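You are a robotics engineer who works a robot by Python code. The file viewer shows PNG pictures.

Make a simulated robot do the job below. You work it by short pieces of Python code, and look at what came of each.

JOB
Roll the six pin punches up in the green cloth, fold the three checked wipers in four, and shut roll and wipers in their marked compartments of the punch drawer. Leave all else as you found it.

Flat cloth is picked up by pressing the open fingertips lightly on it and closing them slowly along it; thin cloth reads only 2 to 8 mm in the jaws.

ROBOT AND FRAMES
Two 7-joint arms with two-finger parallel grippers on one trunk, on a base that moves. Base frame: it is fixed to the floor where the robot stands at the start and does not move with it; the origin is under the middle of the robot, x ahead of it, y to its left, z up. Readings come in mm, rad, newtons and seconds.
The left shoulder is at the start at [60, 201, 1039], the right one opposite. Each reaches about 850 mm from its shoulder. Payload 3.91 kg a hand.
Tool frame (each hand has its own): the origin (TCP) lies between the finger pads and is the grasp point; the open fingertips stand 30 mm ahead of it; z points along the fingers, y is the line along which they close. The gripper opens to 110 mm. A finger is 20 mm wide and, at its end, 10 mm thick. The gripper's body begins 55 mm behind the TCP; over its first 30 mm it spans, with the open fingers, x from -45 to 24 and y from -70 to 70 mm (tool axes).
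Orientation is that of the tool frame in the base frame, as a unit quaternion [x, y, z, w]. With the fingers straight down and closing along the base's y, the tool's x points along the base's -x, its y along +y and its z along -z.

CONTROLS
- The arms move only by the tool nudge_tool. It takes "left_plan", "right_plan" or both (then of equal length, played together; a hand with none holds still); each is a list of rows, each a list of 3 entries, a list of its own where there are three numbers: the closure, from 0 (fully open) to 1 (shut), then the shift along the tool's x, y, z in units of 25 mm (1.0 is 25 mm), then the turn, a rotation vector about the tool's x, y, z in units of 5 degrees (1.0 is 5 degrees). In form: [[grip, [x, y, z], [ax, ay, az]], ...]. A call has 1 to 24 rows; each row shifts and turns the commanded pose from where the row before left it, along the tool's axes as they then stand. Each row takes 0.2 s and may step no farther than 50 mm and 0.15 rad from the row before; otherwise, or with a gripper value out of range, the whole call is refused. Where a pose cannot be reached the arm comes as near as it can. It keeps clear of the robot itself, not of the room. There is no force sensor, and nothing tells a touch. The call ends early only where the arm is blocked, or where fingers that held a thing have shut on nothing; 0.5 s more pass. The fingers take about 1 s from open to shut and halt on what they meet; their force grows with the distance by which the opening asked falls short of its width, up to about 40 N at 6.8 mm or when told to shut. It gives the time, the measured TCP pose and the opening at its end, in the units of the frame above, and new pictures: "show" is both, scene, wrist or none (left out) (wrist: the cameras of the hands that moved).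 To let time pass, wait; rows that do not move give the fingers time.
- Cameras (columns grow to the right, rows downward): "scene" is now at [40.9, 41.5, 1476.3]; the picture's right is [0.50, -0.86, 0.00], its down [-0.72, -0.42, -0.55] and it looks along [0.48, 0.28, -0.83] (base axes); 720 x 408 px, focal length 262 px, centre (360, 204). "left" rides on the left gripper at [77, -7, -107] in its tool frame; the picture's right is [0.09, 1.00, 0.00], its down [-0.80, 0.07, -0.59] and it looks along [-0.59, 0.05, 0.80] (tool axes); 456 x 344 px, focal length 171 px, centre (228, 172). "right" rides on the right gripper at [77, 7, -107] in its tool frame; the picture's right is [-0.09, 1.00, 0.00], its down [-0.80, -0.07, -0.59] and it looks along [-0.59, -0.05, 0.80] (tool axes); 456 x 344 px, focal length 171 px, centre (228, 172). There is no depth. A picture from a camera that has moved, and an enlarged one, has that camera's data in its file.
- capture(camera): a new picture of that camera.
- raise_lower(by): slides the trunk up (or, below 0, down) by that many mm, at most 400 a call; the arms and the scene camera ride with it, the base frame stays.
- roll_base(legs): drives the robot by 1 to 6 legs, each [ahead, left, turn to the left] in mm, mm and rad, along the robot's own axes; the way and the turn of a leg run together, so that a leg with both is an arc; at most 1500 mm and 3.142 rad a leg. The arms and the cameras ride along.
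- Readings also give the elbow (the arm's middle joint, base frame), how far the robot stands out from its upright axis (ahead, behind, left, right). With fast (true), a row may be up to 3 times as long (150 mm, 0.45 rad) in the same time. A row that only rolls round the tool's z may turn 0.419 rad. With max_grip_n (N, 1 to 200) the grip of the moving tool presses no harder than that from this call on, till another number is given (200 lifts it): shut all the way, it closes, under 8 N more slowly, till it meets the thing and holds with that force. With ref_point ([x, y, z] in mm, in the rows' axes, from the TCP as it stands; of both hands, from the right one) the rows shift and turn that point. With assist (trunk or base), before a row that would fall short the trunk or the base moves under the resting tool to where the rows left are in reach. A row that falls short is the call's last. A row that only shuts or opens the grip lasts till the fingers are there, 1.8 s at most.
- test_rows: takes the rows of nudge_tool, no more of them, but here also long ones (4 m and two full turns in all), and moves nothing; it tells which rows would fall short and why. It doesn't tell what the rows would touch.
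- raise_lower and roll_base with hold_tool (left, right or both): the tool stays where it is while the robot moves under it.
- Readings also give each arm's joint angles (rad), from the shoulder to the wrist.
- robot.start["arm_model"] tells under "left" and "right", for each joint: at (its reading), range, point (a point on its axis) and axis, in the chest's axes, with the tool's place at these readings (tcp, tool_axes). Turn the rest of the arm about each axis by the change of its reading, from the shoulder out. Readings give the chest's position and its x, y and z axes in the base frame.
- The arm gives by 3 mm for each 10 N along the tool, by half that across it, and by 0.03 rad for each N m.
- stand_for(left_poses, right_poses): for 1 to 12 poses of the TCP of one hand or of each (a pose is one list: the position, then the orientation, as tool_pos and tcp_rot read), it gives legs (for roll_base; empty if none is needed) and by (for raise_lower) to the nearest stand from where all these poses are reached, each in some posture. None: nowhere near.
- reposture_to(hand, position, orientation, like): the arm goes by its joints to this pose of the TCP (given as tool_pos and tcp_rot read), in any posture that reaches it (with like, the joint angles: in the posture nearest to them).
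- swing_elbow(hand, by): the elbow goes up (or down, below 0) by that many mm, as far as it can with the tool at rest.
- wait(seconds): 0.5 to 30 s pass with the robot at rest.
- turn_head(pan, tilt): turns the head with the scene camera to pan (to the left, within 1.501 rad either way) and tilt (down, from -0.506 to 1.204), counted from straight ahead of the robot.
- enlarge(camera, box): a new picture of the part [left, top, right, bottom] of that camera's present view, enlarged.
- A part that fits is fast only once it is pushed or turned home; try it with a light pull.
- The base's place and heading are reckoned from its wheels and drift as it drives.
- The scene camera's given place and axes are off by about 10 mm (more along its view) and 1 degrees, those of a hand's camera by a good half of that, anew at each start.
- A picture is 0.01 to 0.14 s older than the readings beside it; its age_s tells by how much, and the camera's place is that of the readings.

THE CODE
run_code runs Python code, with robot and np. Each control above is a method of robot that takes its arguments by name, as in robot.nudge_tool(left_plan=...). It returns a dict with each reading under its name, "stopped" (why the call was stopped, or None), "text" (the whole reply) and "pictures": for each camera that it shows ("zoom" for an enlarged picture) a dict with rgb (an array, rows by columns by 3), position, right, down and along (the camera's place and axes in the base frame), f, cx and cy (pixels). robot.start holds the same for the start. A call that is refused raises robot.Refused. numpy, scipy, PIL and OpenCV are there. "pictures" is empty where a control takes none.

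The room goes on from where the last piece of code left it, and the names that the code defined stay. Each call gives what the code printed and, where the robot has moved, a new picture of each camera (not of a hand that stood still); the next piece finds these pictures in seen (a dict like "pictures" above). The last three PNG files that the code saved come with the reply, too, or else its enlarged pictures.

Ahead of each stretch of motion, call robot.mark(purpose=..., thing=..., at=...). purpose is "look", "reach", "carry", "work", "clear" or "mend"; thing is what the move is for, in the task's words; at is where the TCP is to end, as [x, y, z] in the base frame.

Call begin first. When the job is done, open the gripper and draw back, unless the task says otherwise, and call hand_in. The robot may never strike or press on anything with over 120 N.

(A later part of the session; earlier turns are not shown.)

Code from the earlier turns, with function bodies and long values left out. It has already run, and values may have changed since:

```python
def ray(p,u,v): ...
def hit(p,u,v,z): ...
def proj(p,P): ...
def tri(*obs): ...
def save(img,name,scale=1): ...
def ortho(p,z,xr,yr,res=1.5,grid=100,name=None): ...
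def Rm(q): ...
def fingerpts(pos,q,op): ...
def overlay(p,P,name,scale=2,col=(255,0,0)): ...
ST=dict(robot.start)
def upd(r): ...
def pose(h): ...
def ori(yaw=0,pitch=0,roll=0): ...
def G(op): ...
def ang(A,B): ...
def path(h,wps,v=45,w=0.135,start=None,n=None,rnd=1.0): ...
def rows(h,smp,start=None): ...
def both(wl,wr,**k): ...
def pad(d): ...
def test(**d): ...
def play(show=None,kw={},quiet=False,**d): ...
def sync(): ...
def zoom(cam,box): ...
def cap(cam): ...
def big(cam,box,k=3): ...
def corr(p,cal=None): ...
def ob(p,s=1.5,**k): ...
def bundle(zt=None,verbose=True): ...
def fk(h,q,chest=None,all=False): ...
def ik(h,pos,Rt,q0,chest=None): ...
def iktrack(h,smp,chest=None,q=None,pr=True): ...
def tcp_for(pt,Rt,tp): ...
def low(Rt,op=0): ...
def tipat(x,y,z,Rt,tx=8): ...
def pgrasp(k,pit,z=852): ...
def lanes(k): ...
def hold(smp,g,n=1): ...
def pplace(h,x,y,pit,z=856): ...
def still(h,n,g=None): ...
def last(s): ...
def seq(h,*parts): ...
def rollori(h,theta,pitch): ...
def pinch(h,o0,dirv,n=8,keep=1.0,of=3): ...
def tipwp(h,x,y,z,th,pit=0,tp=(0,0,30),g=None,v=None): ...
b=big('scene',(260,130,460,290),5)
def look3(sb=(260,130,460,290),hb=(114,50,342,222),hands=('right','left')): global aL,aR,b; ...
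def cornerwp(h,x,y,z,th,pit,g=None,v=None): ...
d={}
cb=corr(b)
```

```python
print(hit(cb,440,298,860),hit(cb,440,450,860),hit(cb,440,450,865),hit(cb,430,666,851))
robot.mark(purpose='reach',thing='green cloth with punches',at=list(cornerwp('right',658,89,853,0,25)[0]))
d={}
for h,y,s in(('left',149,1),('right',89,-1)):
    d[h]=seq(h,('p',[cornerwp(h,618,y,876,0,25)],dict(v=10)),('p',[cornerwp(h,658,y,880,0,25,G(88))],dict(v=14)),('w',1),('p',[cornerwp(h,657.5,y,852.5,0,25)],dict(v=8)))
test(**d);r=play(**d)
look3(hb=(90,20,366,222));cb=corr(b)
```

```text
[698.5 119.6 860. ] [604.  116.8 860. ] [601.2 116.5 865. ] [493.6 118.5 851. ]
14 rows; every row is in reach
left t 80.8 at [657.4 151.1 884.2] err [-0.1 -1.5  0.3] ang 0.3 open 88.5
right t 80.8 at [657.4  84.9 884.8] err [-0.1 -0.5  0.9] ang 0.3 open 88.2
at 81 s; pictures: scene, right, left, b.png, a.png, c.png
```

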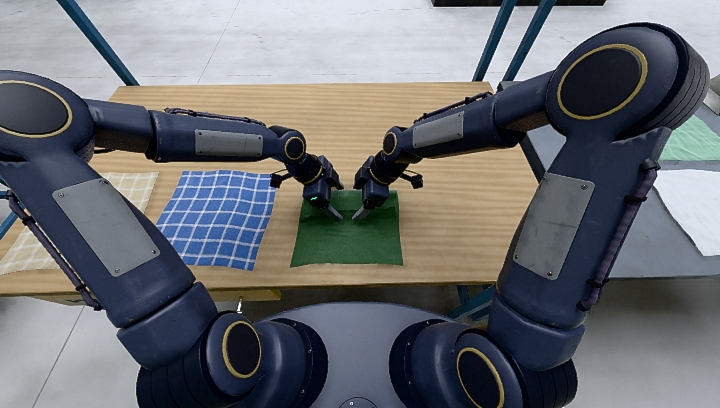

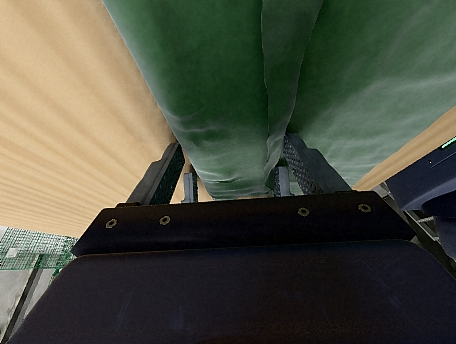

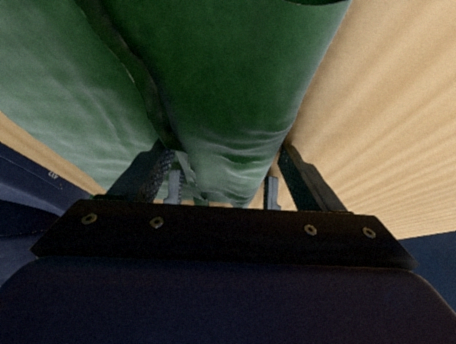

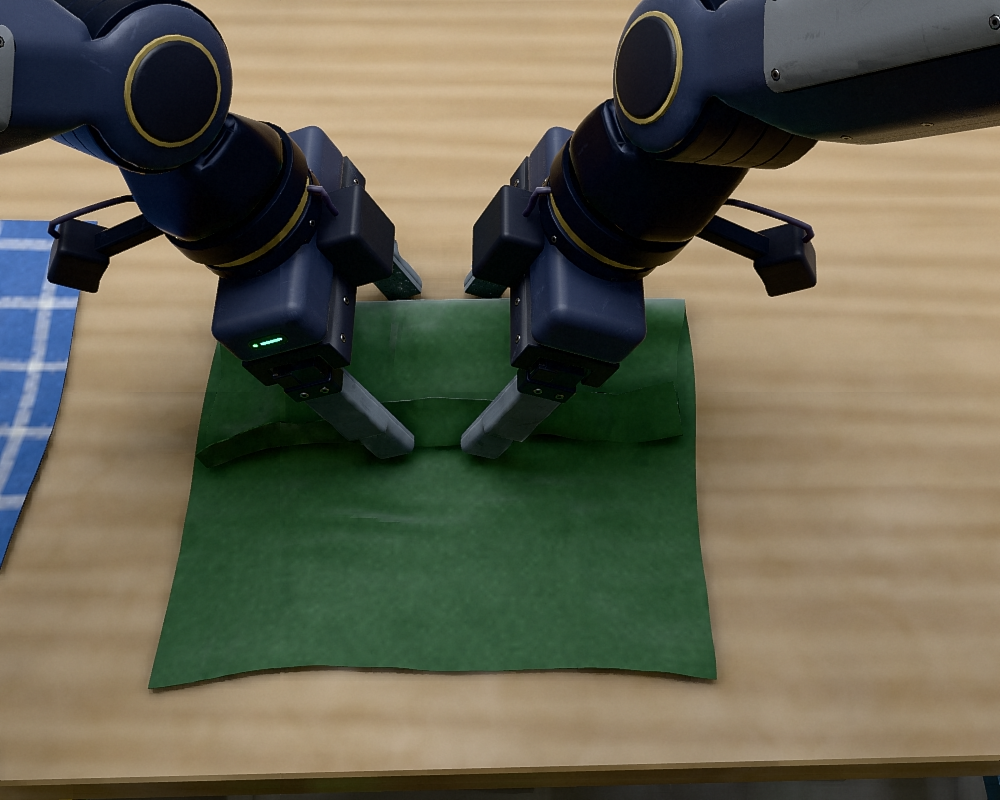

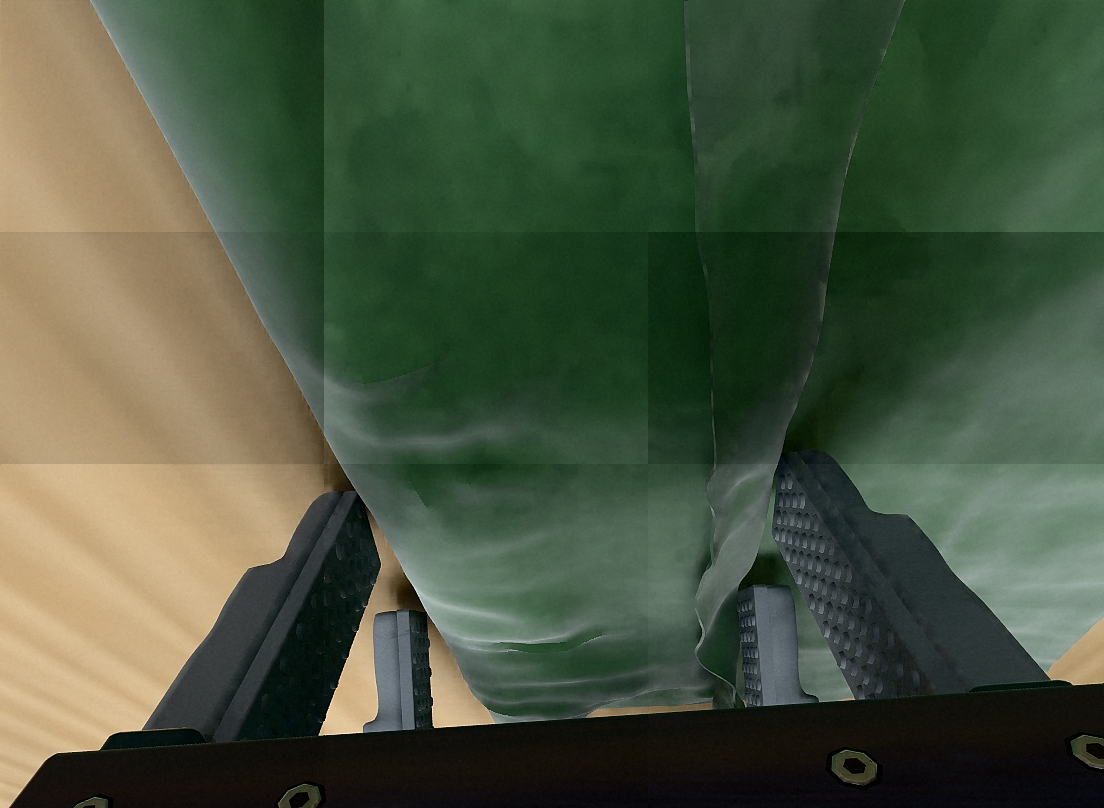

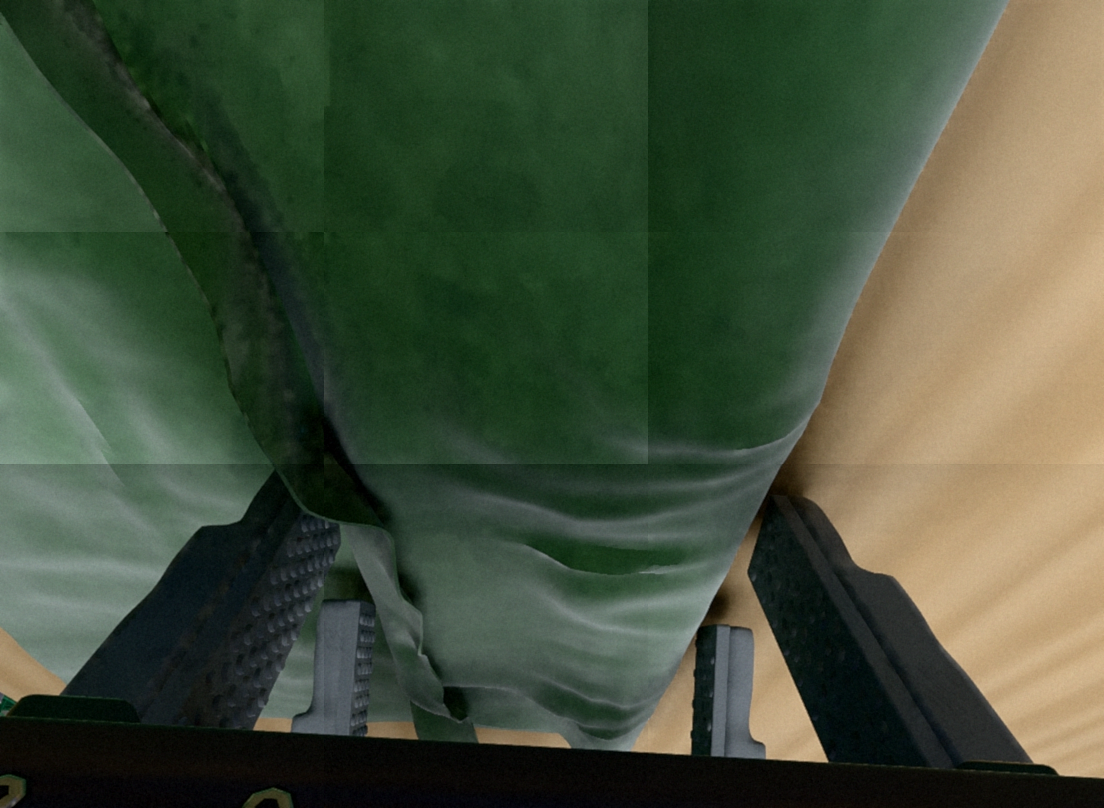

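```python
robot.mark(purpose='work',thing='green cloth with punches',at=list(cornerwp('right',674,89,853,0,25)[0]))
d={}
ops=[83,79,75,71,67,63,59,55,51,47,43]
dz=[0,0,1,2.5,3,3,2,1,0,0,0]
for h,y in(('left',150),('right',89)):
    d[h]=[cornerwp(h,max(657.5,697-o/2),y,852.5+z,0,25,G(o)) for o,z in zip(ops,dz)]
r=play(**d,kw=dict(max_grip_n=25))
look3(hb=(90,20,366,222));cb=corr(b)
```

```text
left t 88.9 at [675.7 152.8 886.2] err [ 0.2 -0.8  2.3] ang 0.5 open 62.0
right t 88.9 at [675.3  84.7 887.4] err [-0.2 -0.7  3.5] ang 0.5 open 61.0
at 89 s; pictures: scene, right, left, b.png, a.png, c.png
```

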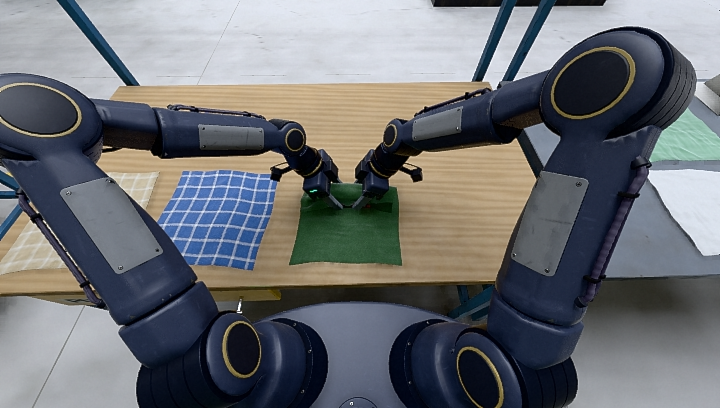

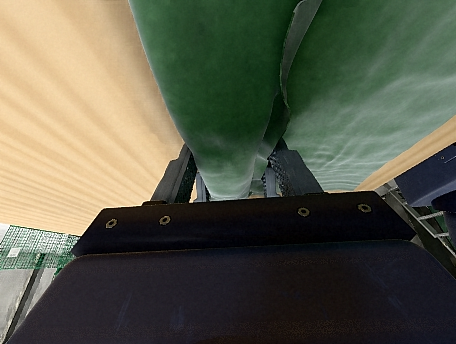

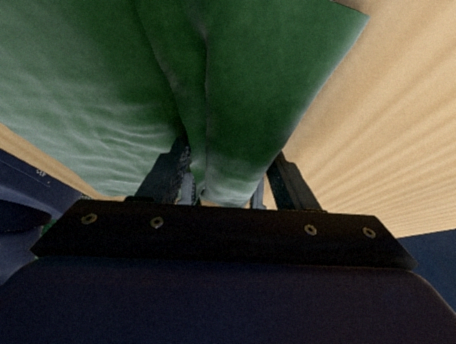

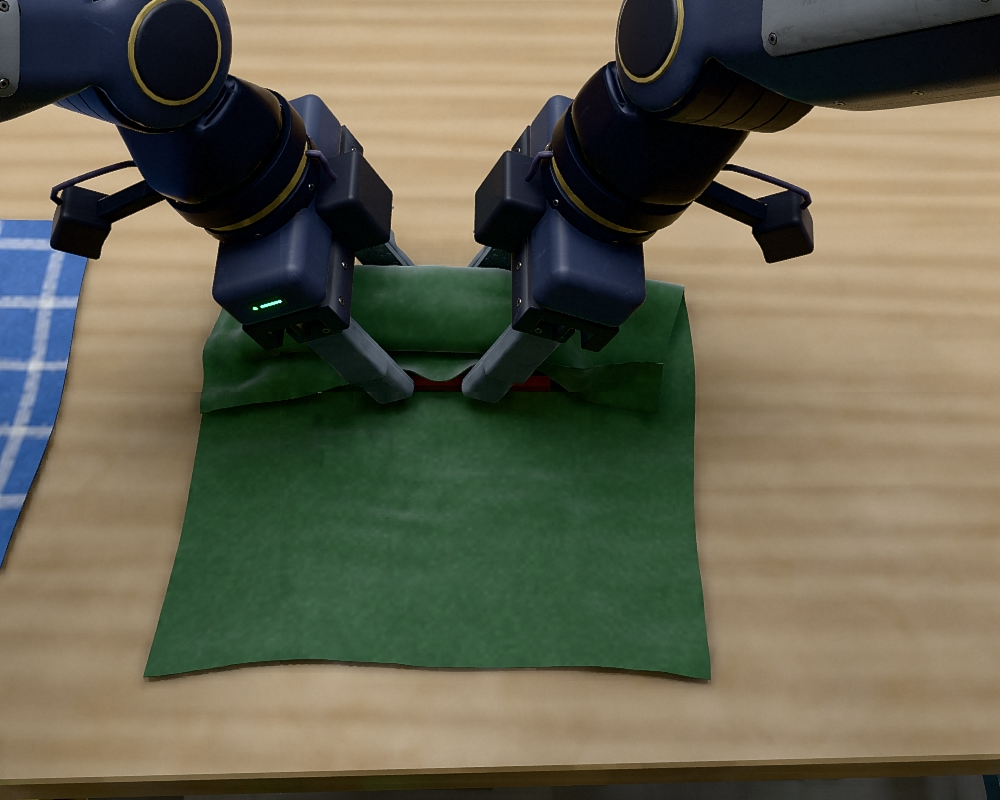

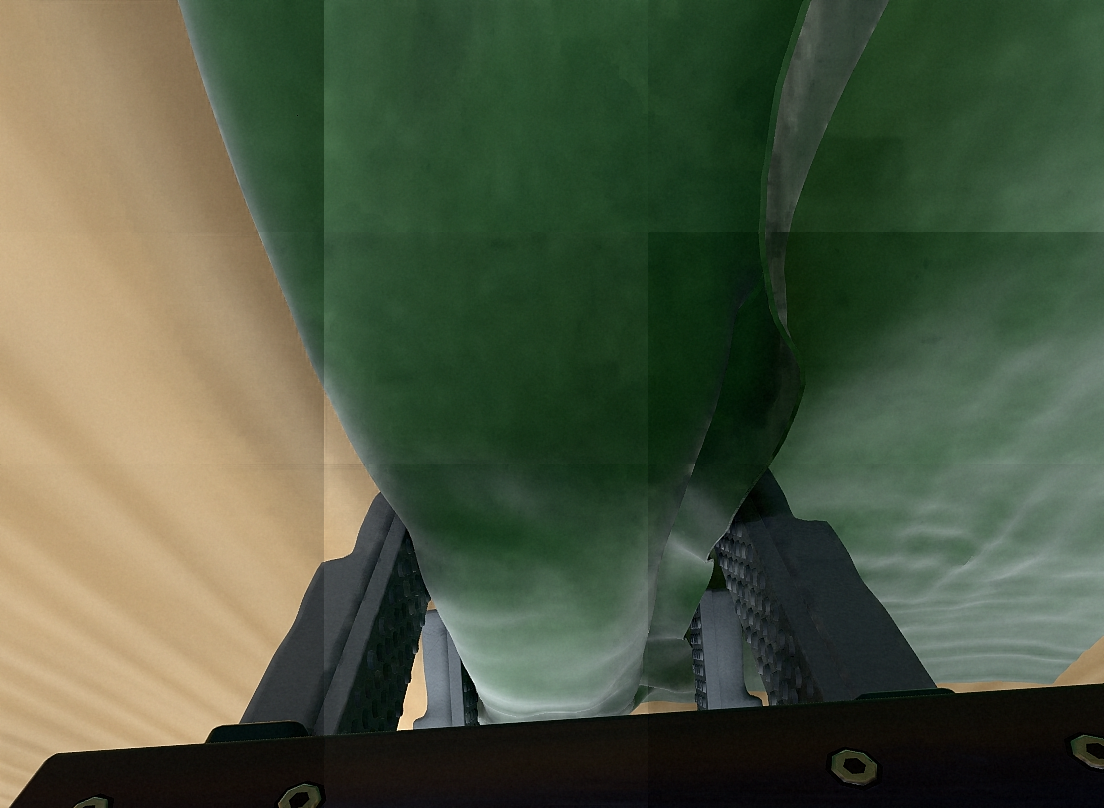

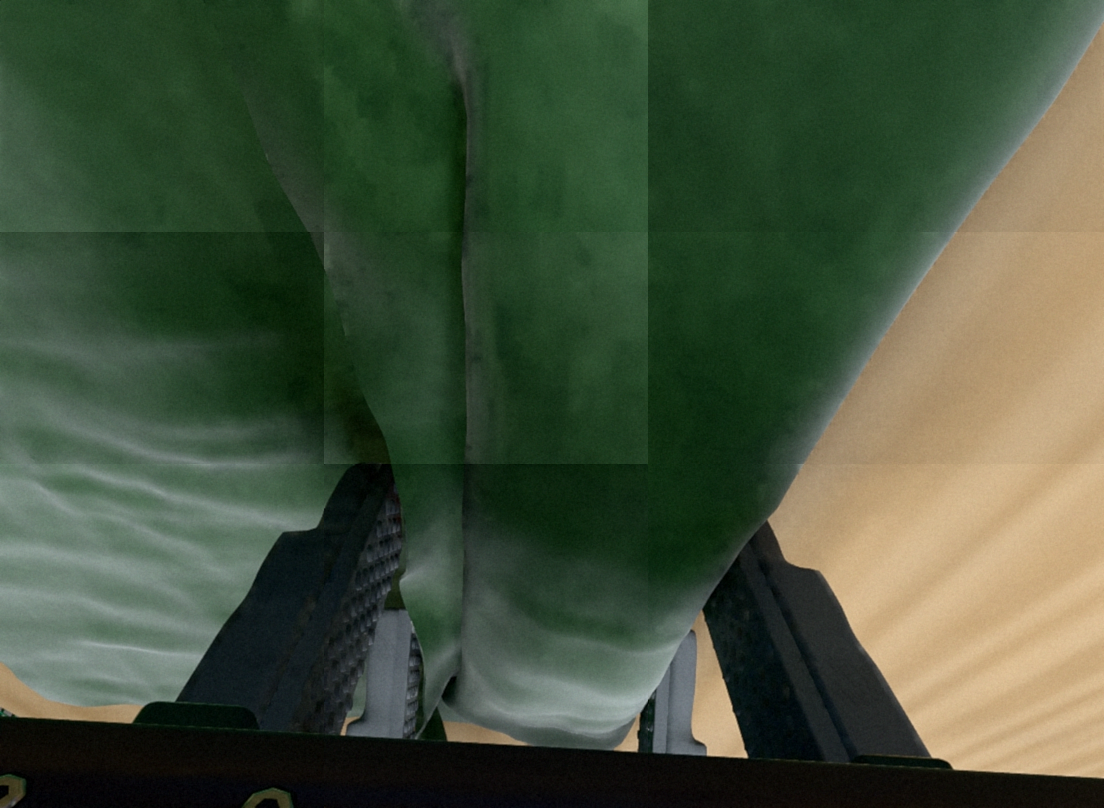

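```python
robot.mark(purpose='mend',thing='green cloth with punches',at=list(cornerwp('right',672,89,885,0,25)[0]))
d={}
for h,y in(('left',150),('right',89)):
    d[h]=[cornerwp(h,675.5,y,854,0,25,G(66)),cornerwp(h,672,y,854,0,25,G(76)),cornerwp(h,666,y,854.5,0,25,G(88)),cornerwp(h,660,y,856,0,25,G(100)),cornerwp(h,658,y,862,0,25,G(104)),cornerwp(h,659,y,873,0,25,G(104)),cornerwp(h,664,y,886,0,25,G(100))]
r=play(**d,kw=dict(max_grip_n=200))
look3(hb=(90,20,366,222));cb=corr(b)
```

```text
left t 90.9 at [664.5 152.8 918.3] err [ 0.5 -0.8  0.9] ang 0.2 open 100.0
right t 90.9 at [664.5  85.1 918.7] err [ 0.5 -0.3  1.3] ang 0.3 open 100.0
at 91 s; pictures: scene, right, left, b.png, a.png, c.png
```

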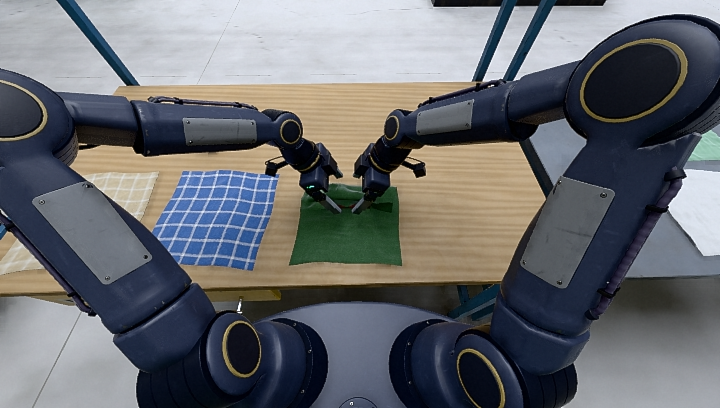

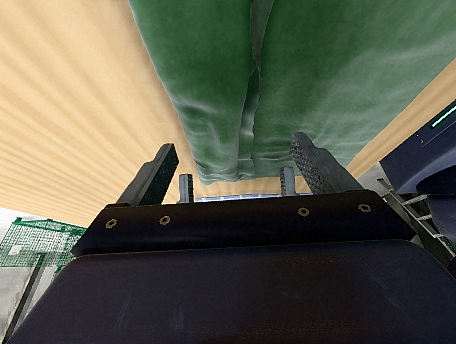

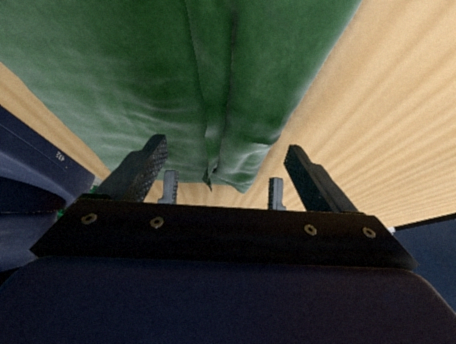

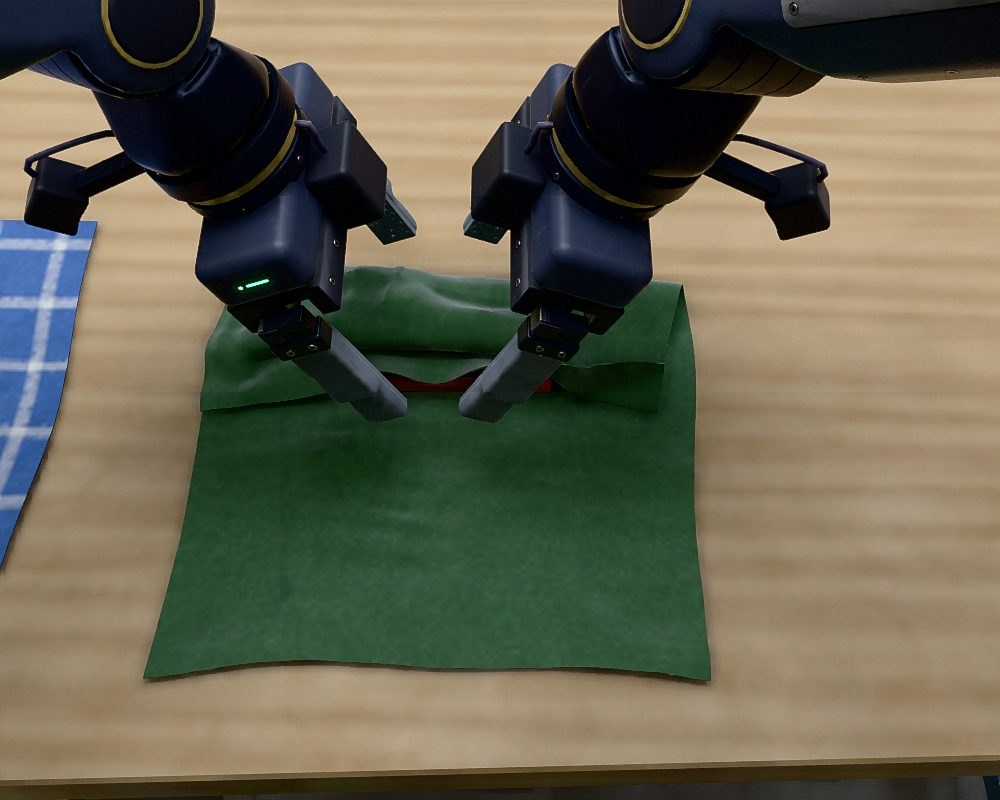

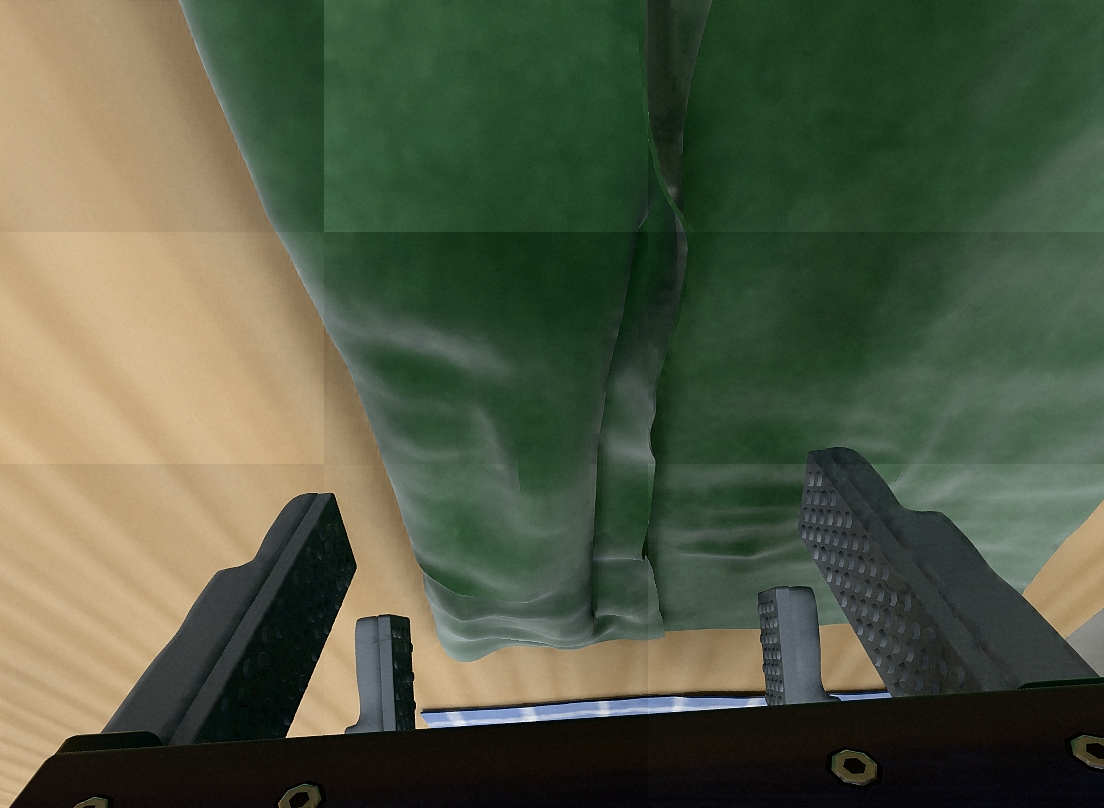

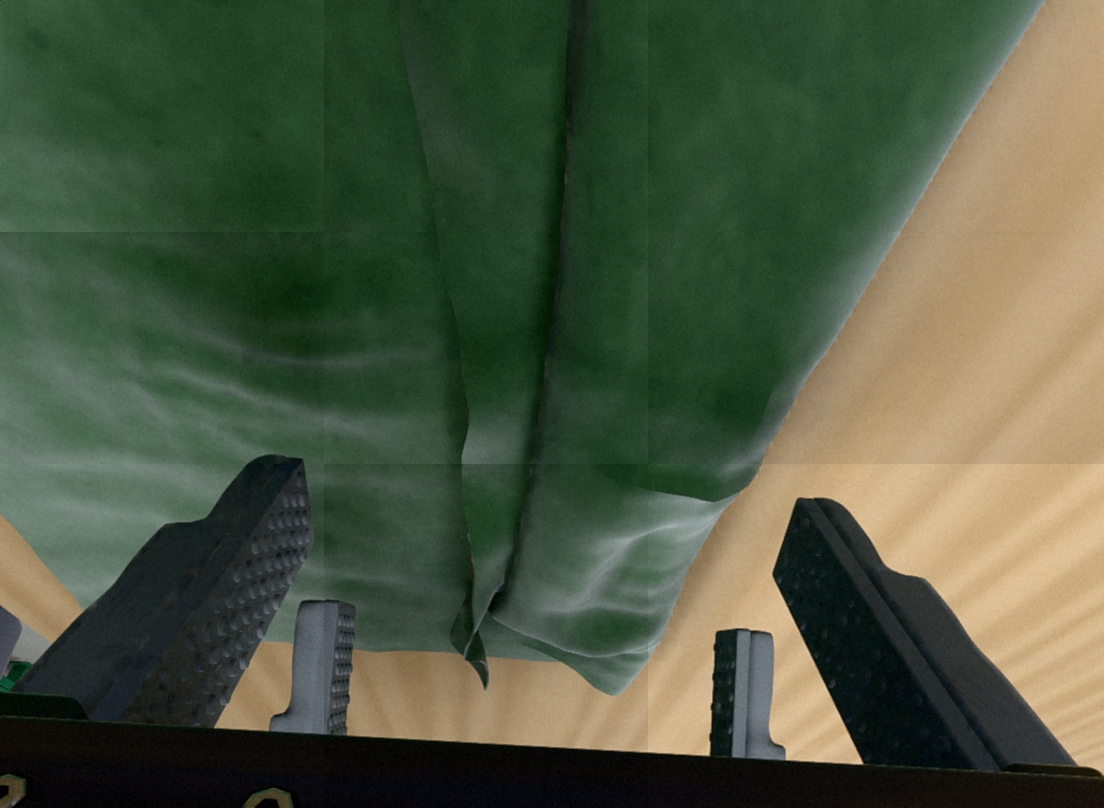

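```python
robot.mark(purpose='work',thing='green cloth with punches',at=list(cornerwp('right',618,87,863,0,25)[0]))
d={}
for h,y,s in(('left',150,1),('right',88,-1)):
    d[h]=seq(h,('p',[cornerwp(h,668,y,884,0,25,G(4))],dict(v=20)),('w',1),('p',[cornerwp(h,669,y,864,0,25)],dict(v=7)),
       ('p',[cornerwp(h,640,y,863.2,0,25),cornerwp(h,620,y,862.8,0,25)],dict(v=7)))
test(**d);r=play(**d)
look3(hb=(90,20,366,222));cb=corr(b)
```

```text
19 rows; every row is in reach
left t 95.6 at [620.4 153.1 895.2] err [ 0.4 -0.5  1. ] ang 0.3 open 3.5
right t 95.6 at [620.7  83.7 895.9] err [ 0.7 -0.7  1.7] ang 0.1 open 3.5
at 96 s; pictures: scene, right, left, b.png, a.png, c.png
```

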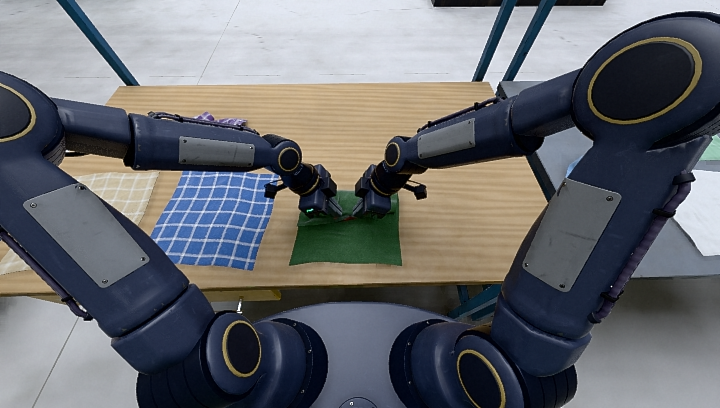

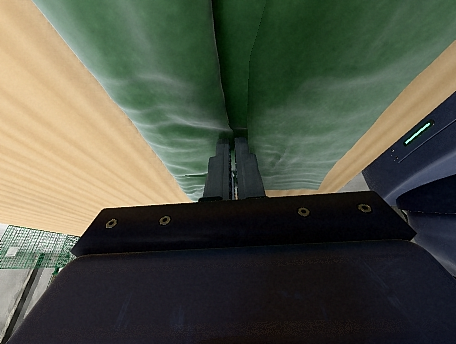

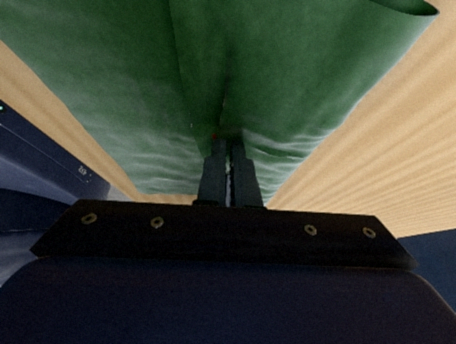

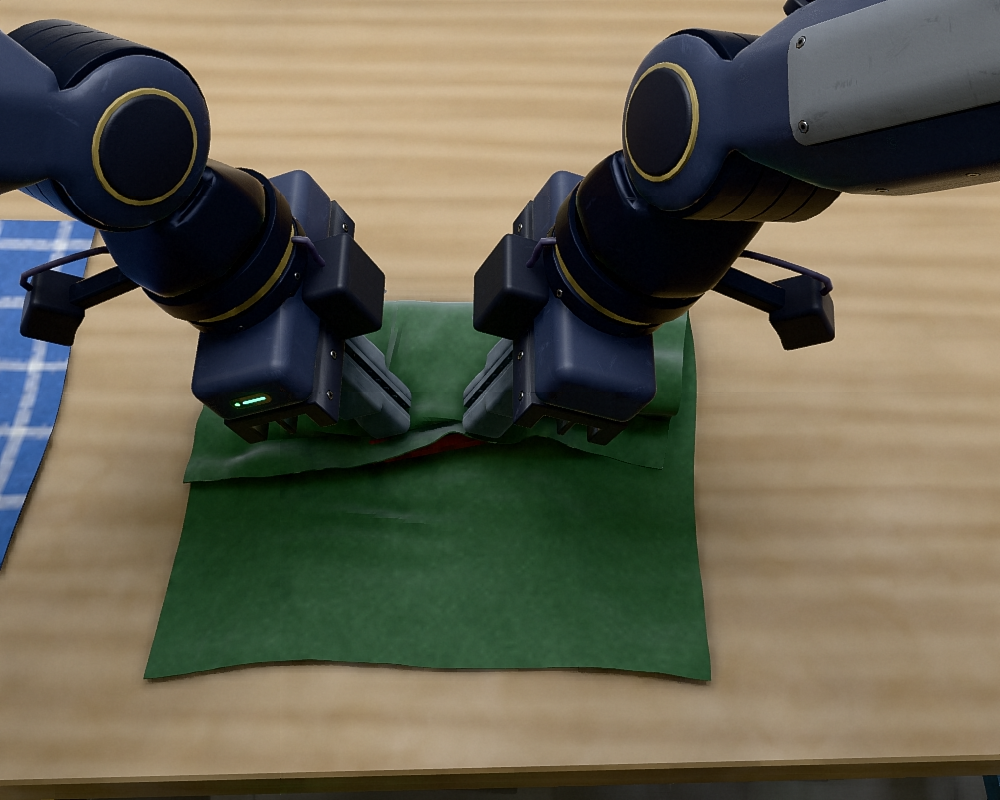

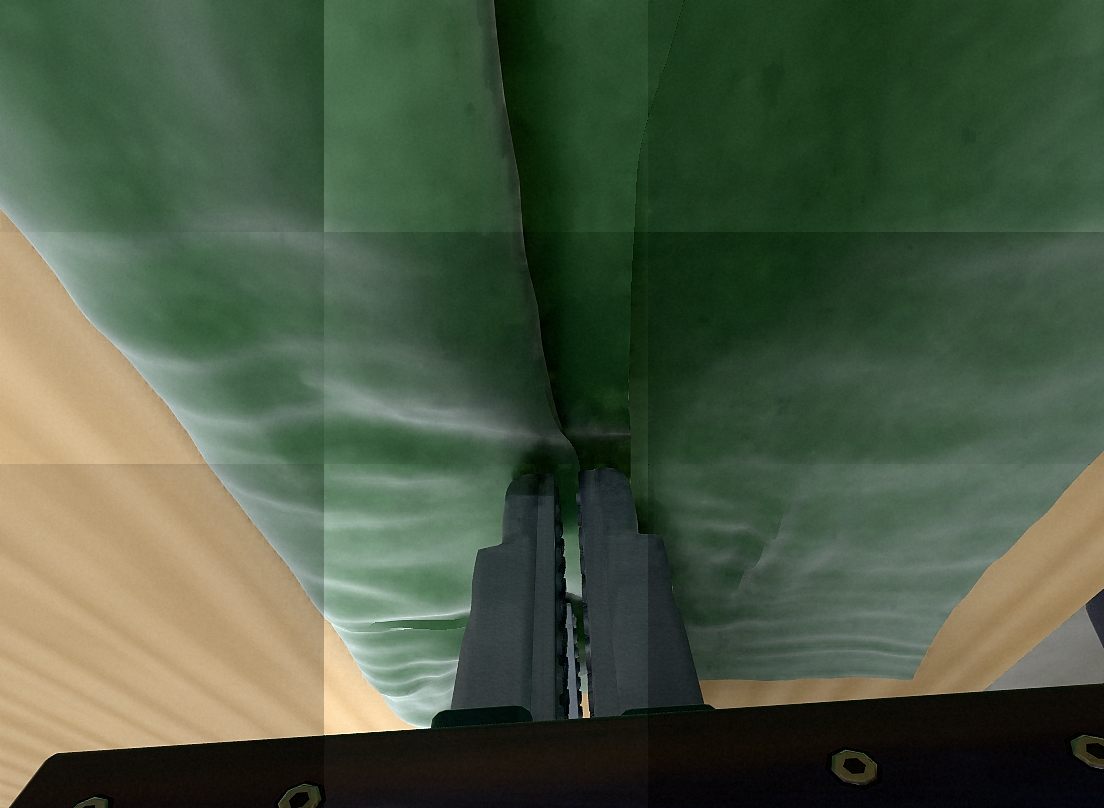

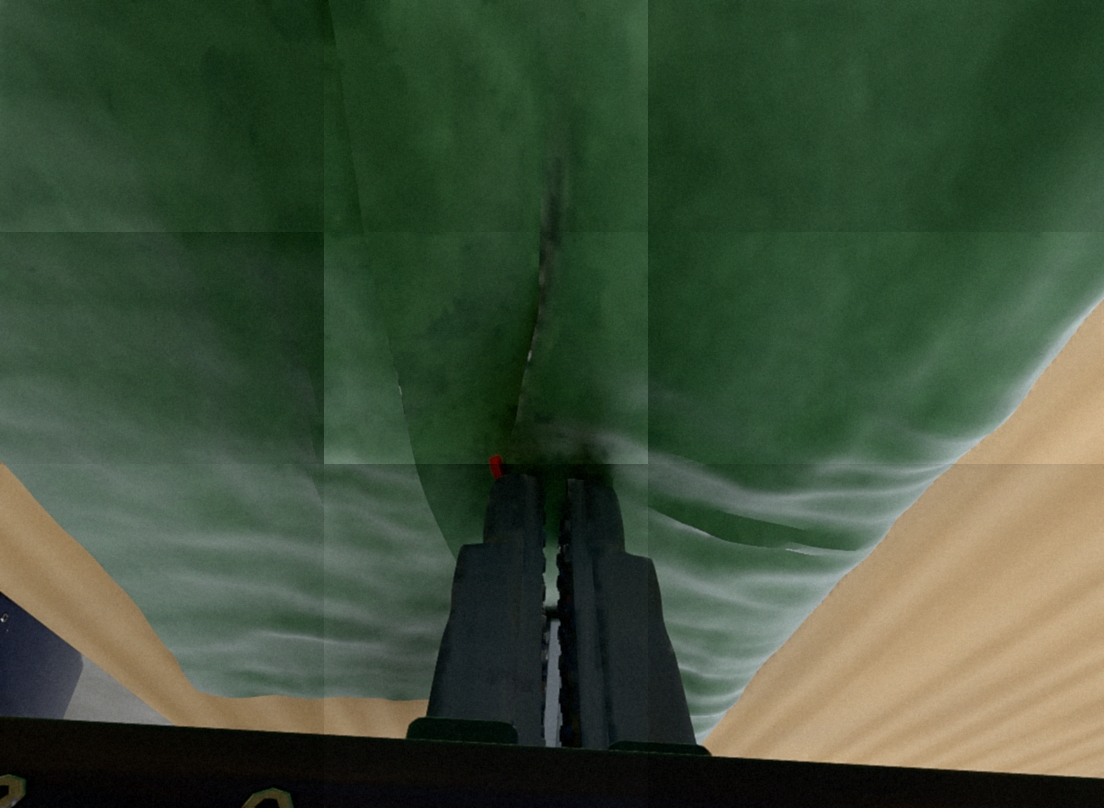

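```python
for uv,z in [((662,468),853),((600,453),854),((530,437),860),((460,432),866),((400,455),860),((300,475),854),((185,482),853),((670,418),856),((430,455),851),((440,302),860),((430,662),851)]: print(uv,hit(cb,*uv,z))
aR=big('right',(130,0,330,160),5);save(aR['rgb'].astype(float).clip(0,160)*1.59,'a.png')
aL=big('left',(130,0,330,160),5);save(aL['rgb'].astype(float).clip(0,160)*1.59,'c.png')
z=big('scene',(290,185,410,240),6);save(z['rgb'].astype(float).clip(0,128)*1.99,'b.png',2)
```

```text
(662, 468) [598.8   3.5 853. ]
(600, 453) [606.7  35.  854. ]
(530, 437) [612.5  71.1 860. ]
(460, 432) [611.7 106.8 866. ]
(400, 455) [601.5 137.2 860. ]
(300, 475) [592.8 187.9 854. ]
(185, 482) [588.9 246.  853. ]
(670, 418) [626.6  -2.1 856. ]
(430, 455) [606.5 122.4 851. ]
(440, 302) [696.6 119.6 860. ]
(430, 662) [495.9 118.7 851. ]
at 96 s; pictures: a.png, c.png, b.png
```

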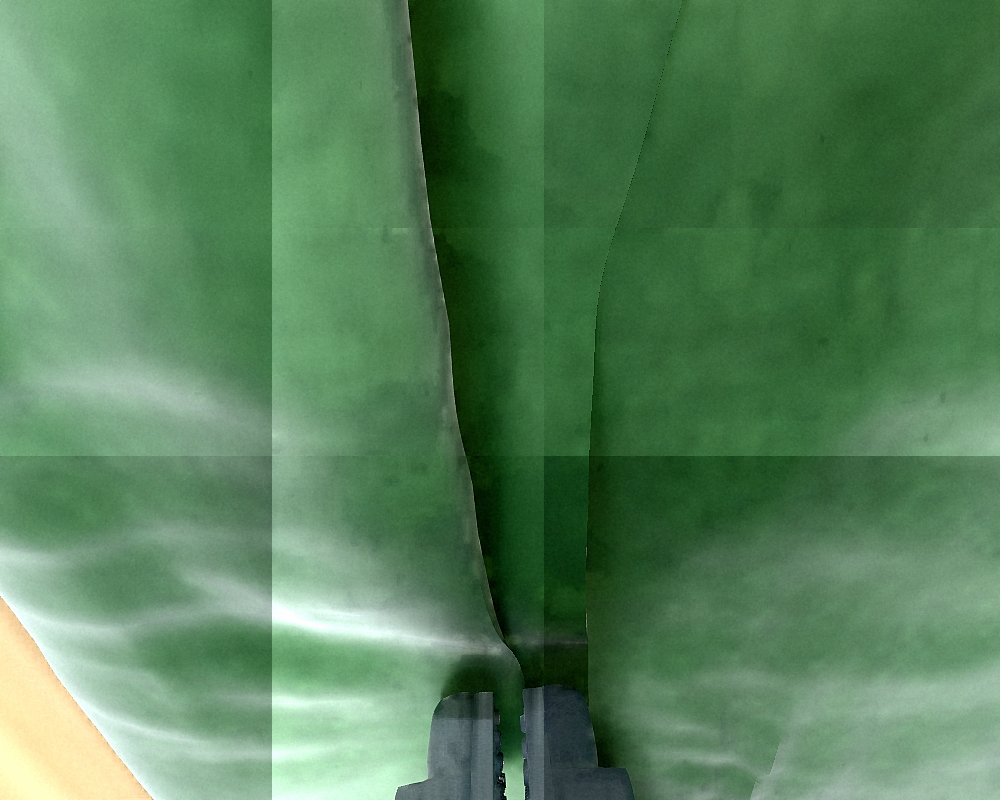

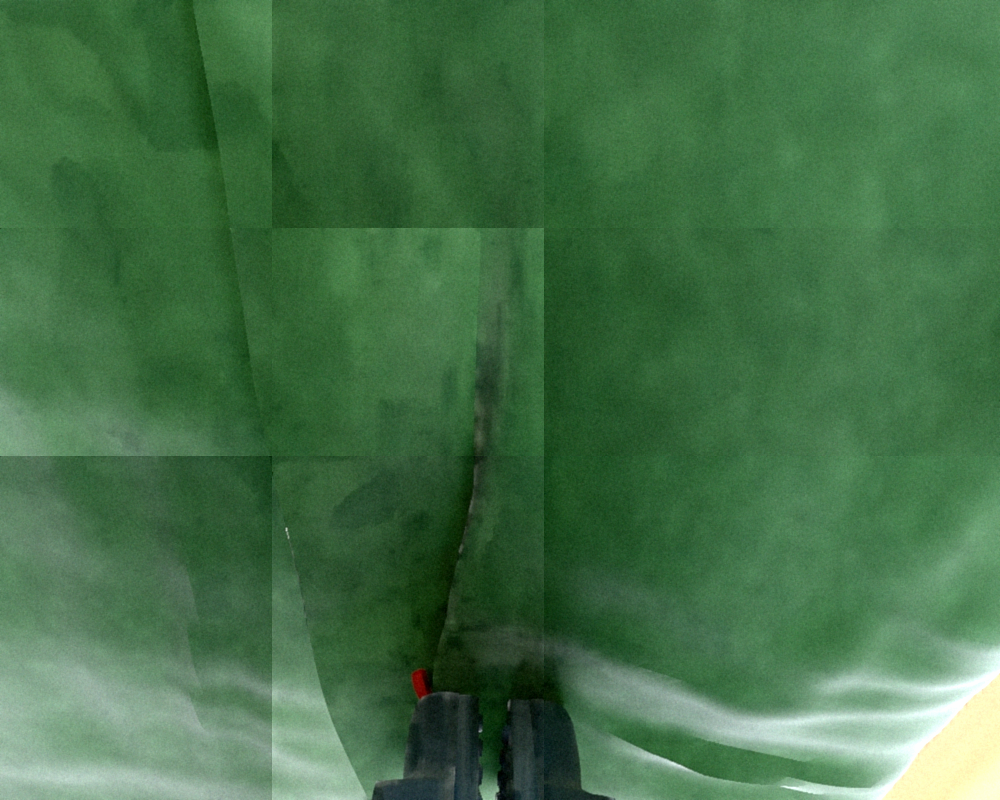

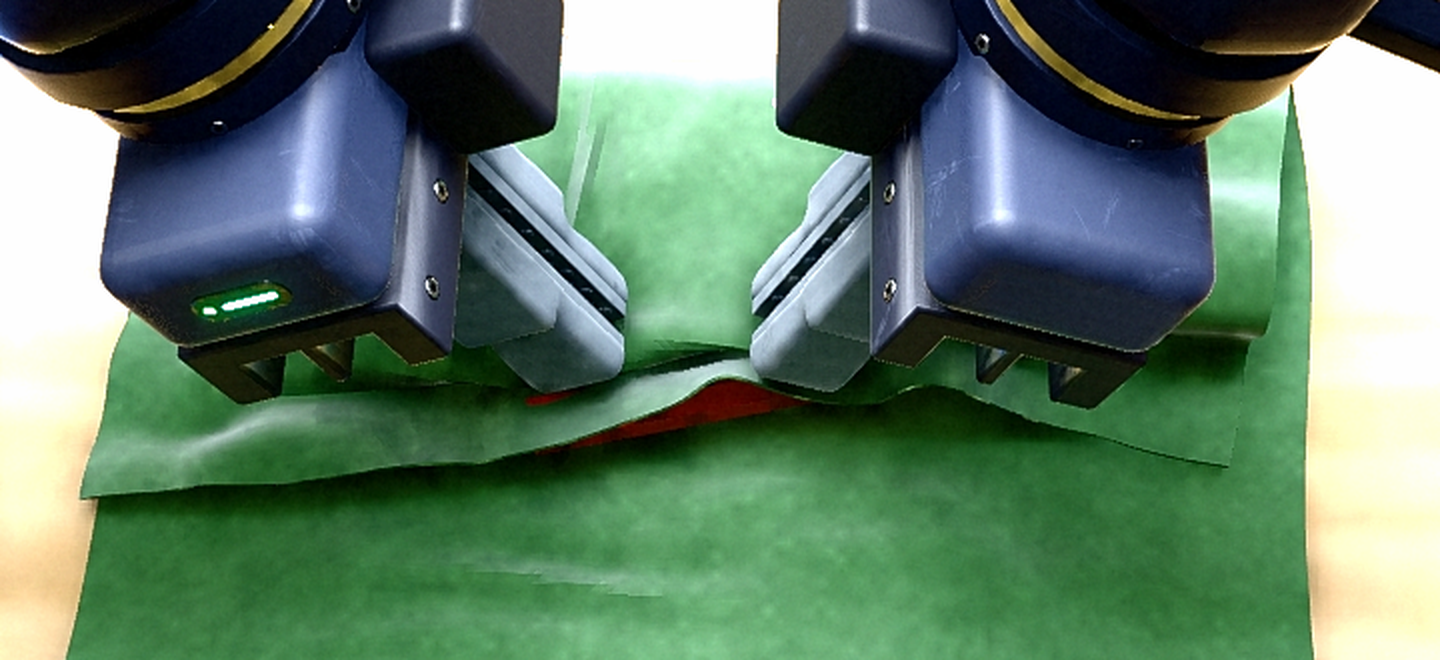

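```python
robot.mark(purpose='mend',thing='green cloth',at=list(cornerwp('right',580,34,851,0,25)[0]))
L=seq('left',('p',[cornerwp('left',620,150,878,0,25,v=10),cornerwp('left',645,156,895,0,25,G(110))],dict(v=15)))
Rr=seq('right',('p',[cornerwp('right',620,86,876,0,25,v=10),cornerwp('right',613,42,872,0,25,v=18),cornerwp('right',612,38,850.2,0,25,v=8)]),('p',[cornerwp('right',580,35,850.2,0,25)],dict(v=6)))
d=pad(dict(left=L,right=Rr));test(**d);r=play(**d)
def look4(sb=(285,170,415,275),hb=(90,10,366,212),gain=1.6):
    global b,aR,aL,cb
    b=big('scene',sb,6);save((b['rgb']*gain).clip(0,255),'b.png',1.5);cb=corr(b)
    aR=big('right',hb,3);aL=big('left',hb,3)
    save((np.hstack([aL['rgb'],aR['rgb']])*gain).clip(0,255),'a.png');save(np.zeros((4,4,3)),'c.png')
look4()
```

```text
15 rows; every row is in reach
left t 99.7 at [645.2 158.9 926.1] err [ 0.2 -0.7 -0.3] ang 0.1 open 109.8
right t 99.7 at [580.7  31.  883. ] err [ 0.7 -0.4  1.4] ang 0.1 open 3.5
at 100 s; pictures: scene, right, left, b.png, a.png
```

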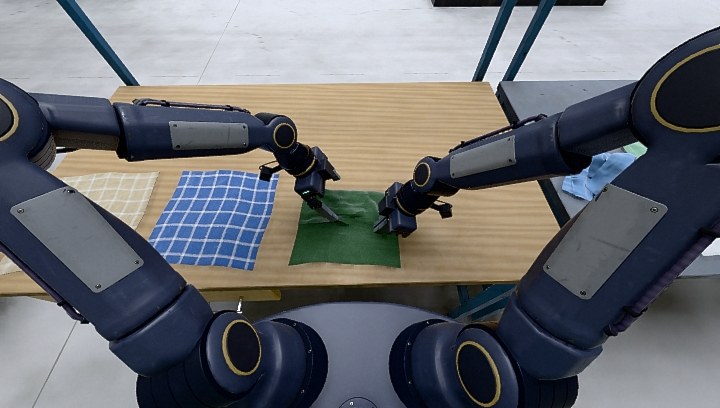

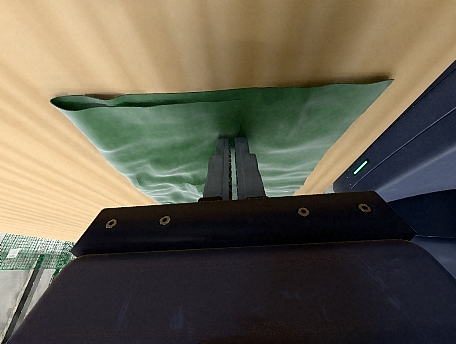

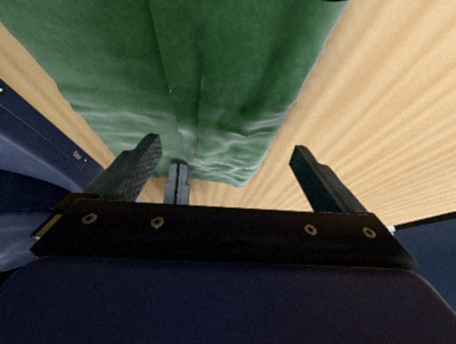

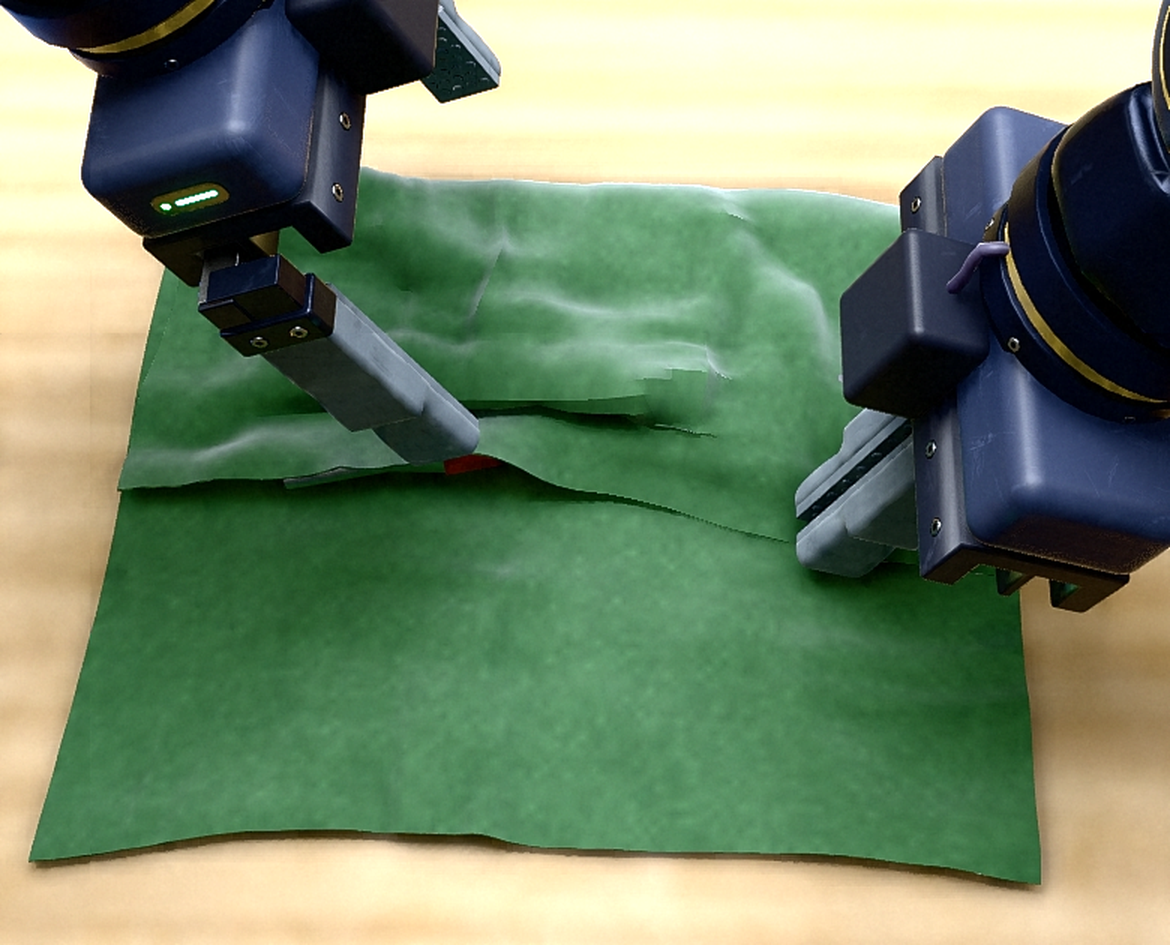

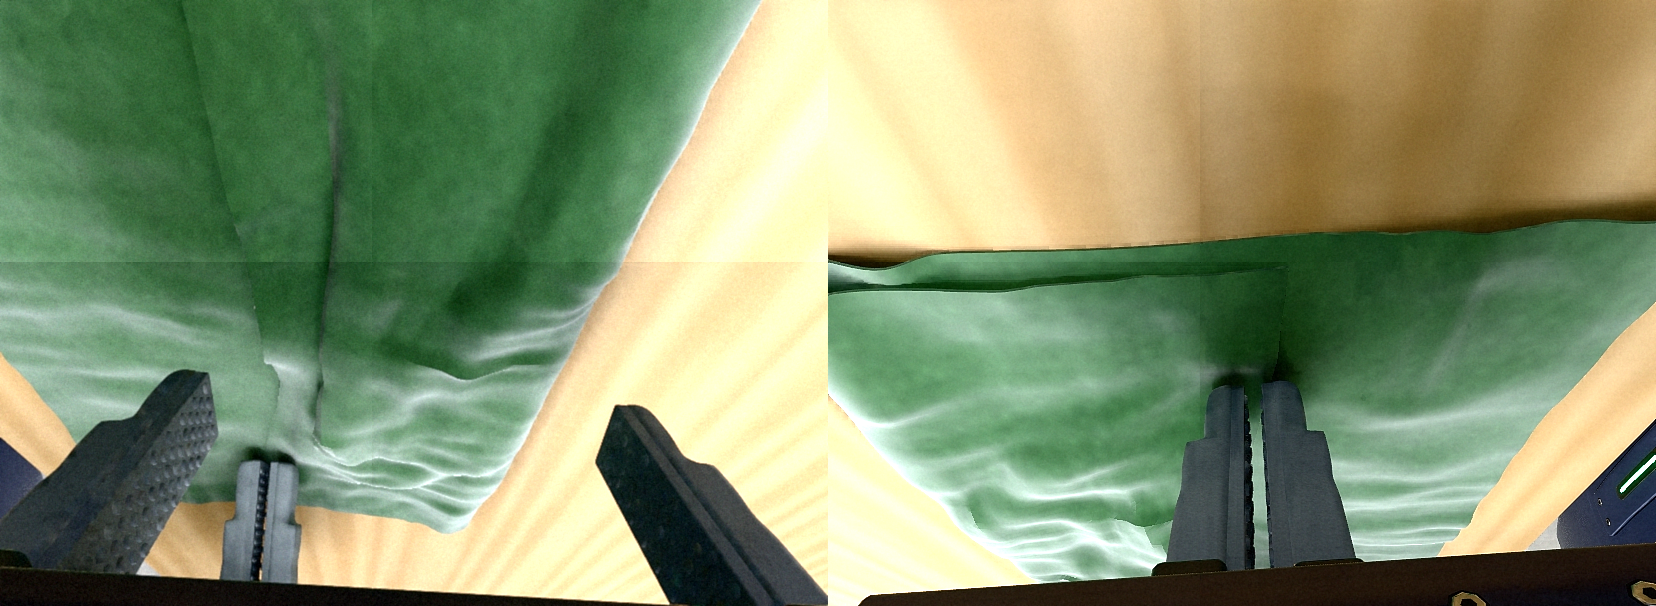

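```python
for uv in [(120,488),(288,484),(400,463),(480,452),(560,488),(700,518),(790,540)]: print(hit(cb,uv[0]/1.5,uv[1]/1.5,855))
robot.mark(purpose='mend',thing='green cloth',at=list(cornerwp('left',580,236,851,0,25)[0]))
L=seq('left',('p',[cornerwp('left',603,218,880,0,25,G(4),v=18),cornerwp('left',598,222,866,0,25,v=10),cornerwp('left',598,222,850.6,0,25,v=7)]))
n=len(L)
L+=path('left',[cornerwp('left',580,233,850.6,0,25)],start=L[-1],n=5)
Rr=still('right',n)+path('right',[cornerwp('right',576,27,850.2,0,25)],n=5)
d=dict(left=L,right=Rr);test(**d);r=play(**d)
look4()
```

```text
[594.  242.7 855. ]
[595.7 195.5 855. ]
[602.6 164.3 855. ]
[606.4 141.7 855. ]
[595.  118.6 855. ]
[585.8  79.1 855. ]
[579.1  54.  855. ]
14 rows; every row is in reach
left t 102.9 at [581.2 234.8 883. ] err [ 1.2 -1.8  1. ] ang 0.4 open 4.2
right t 102.9 at [577.   23.2 883. ] err [ 1.  -0.2  1.4] ang 0.1 open 3.5
at 103 s; pictures: scene, right, left, b.png, a.png
```

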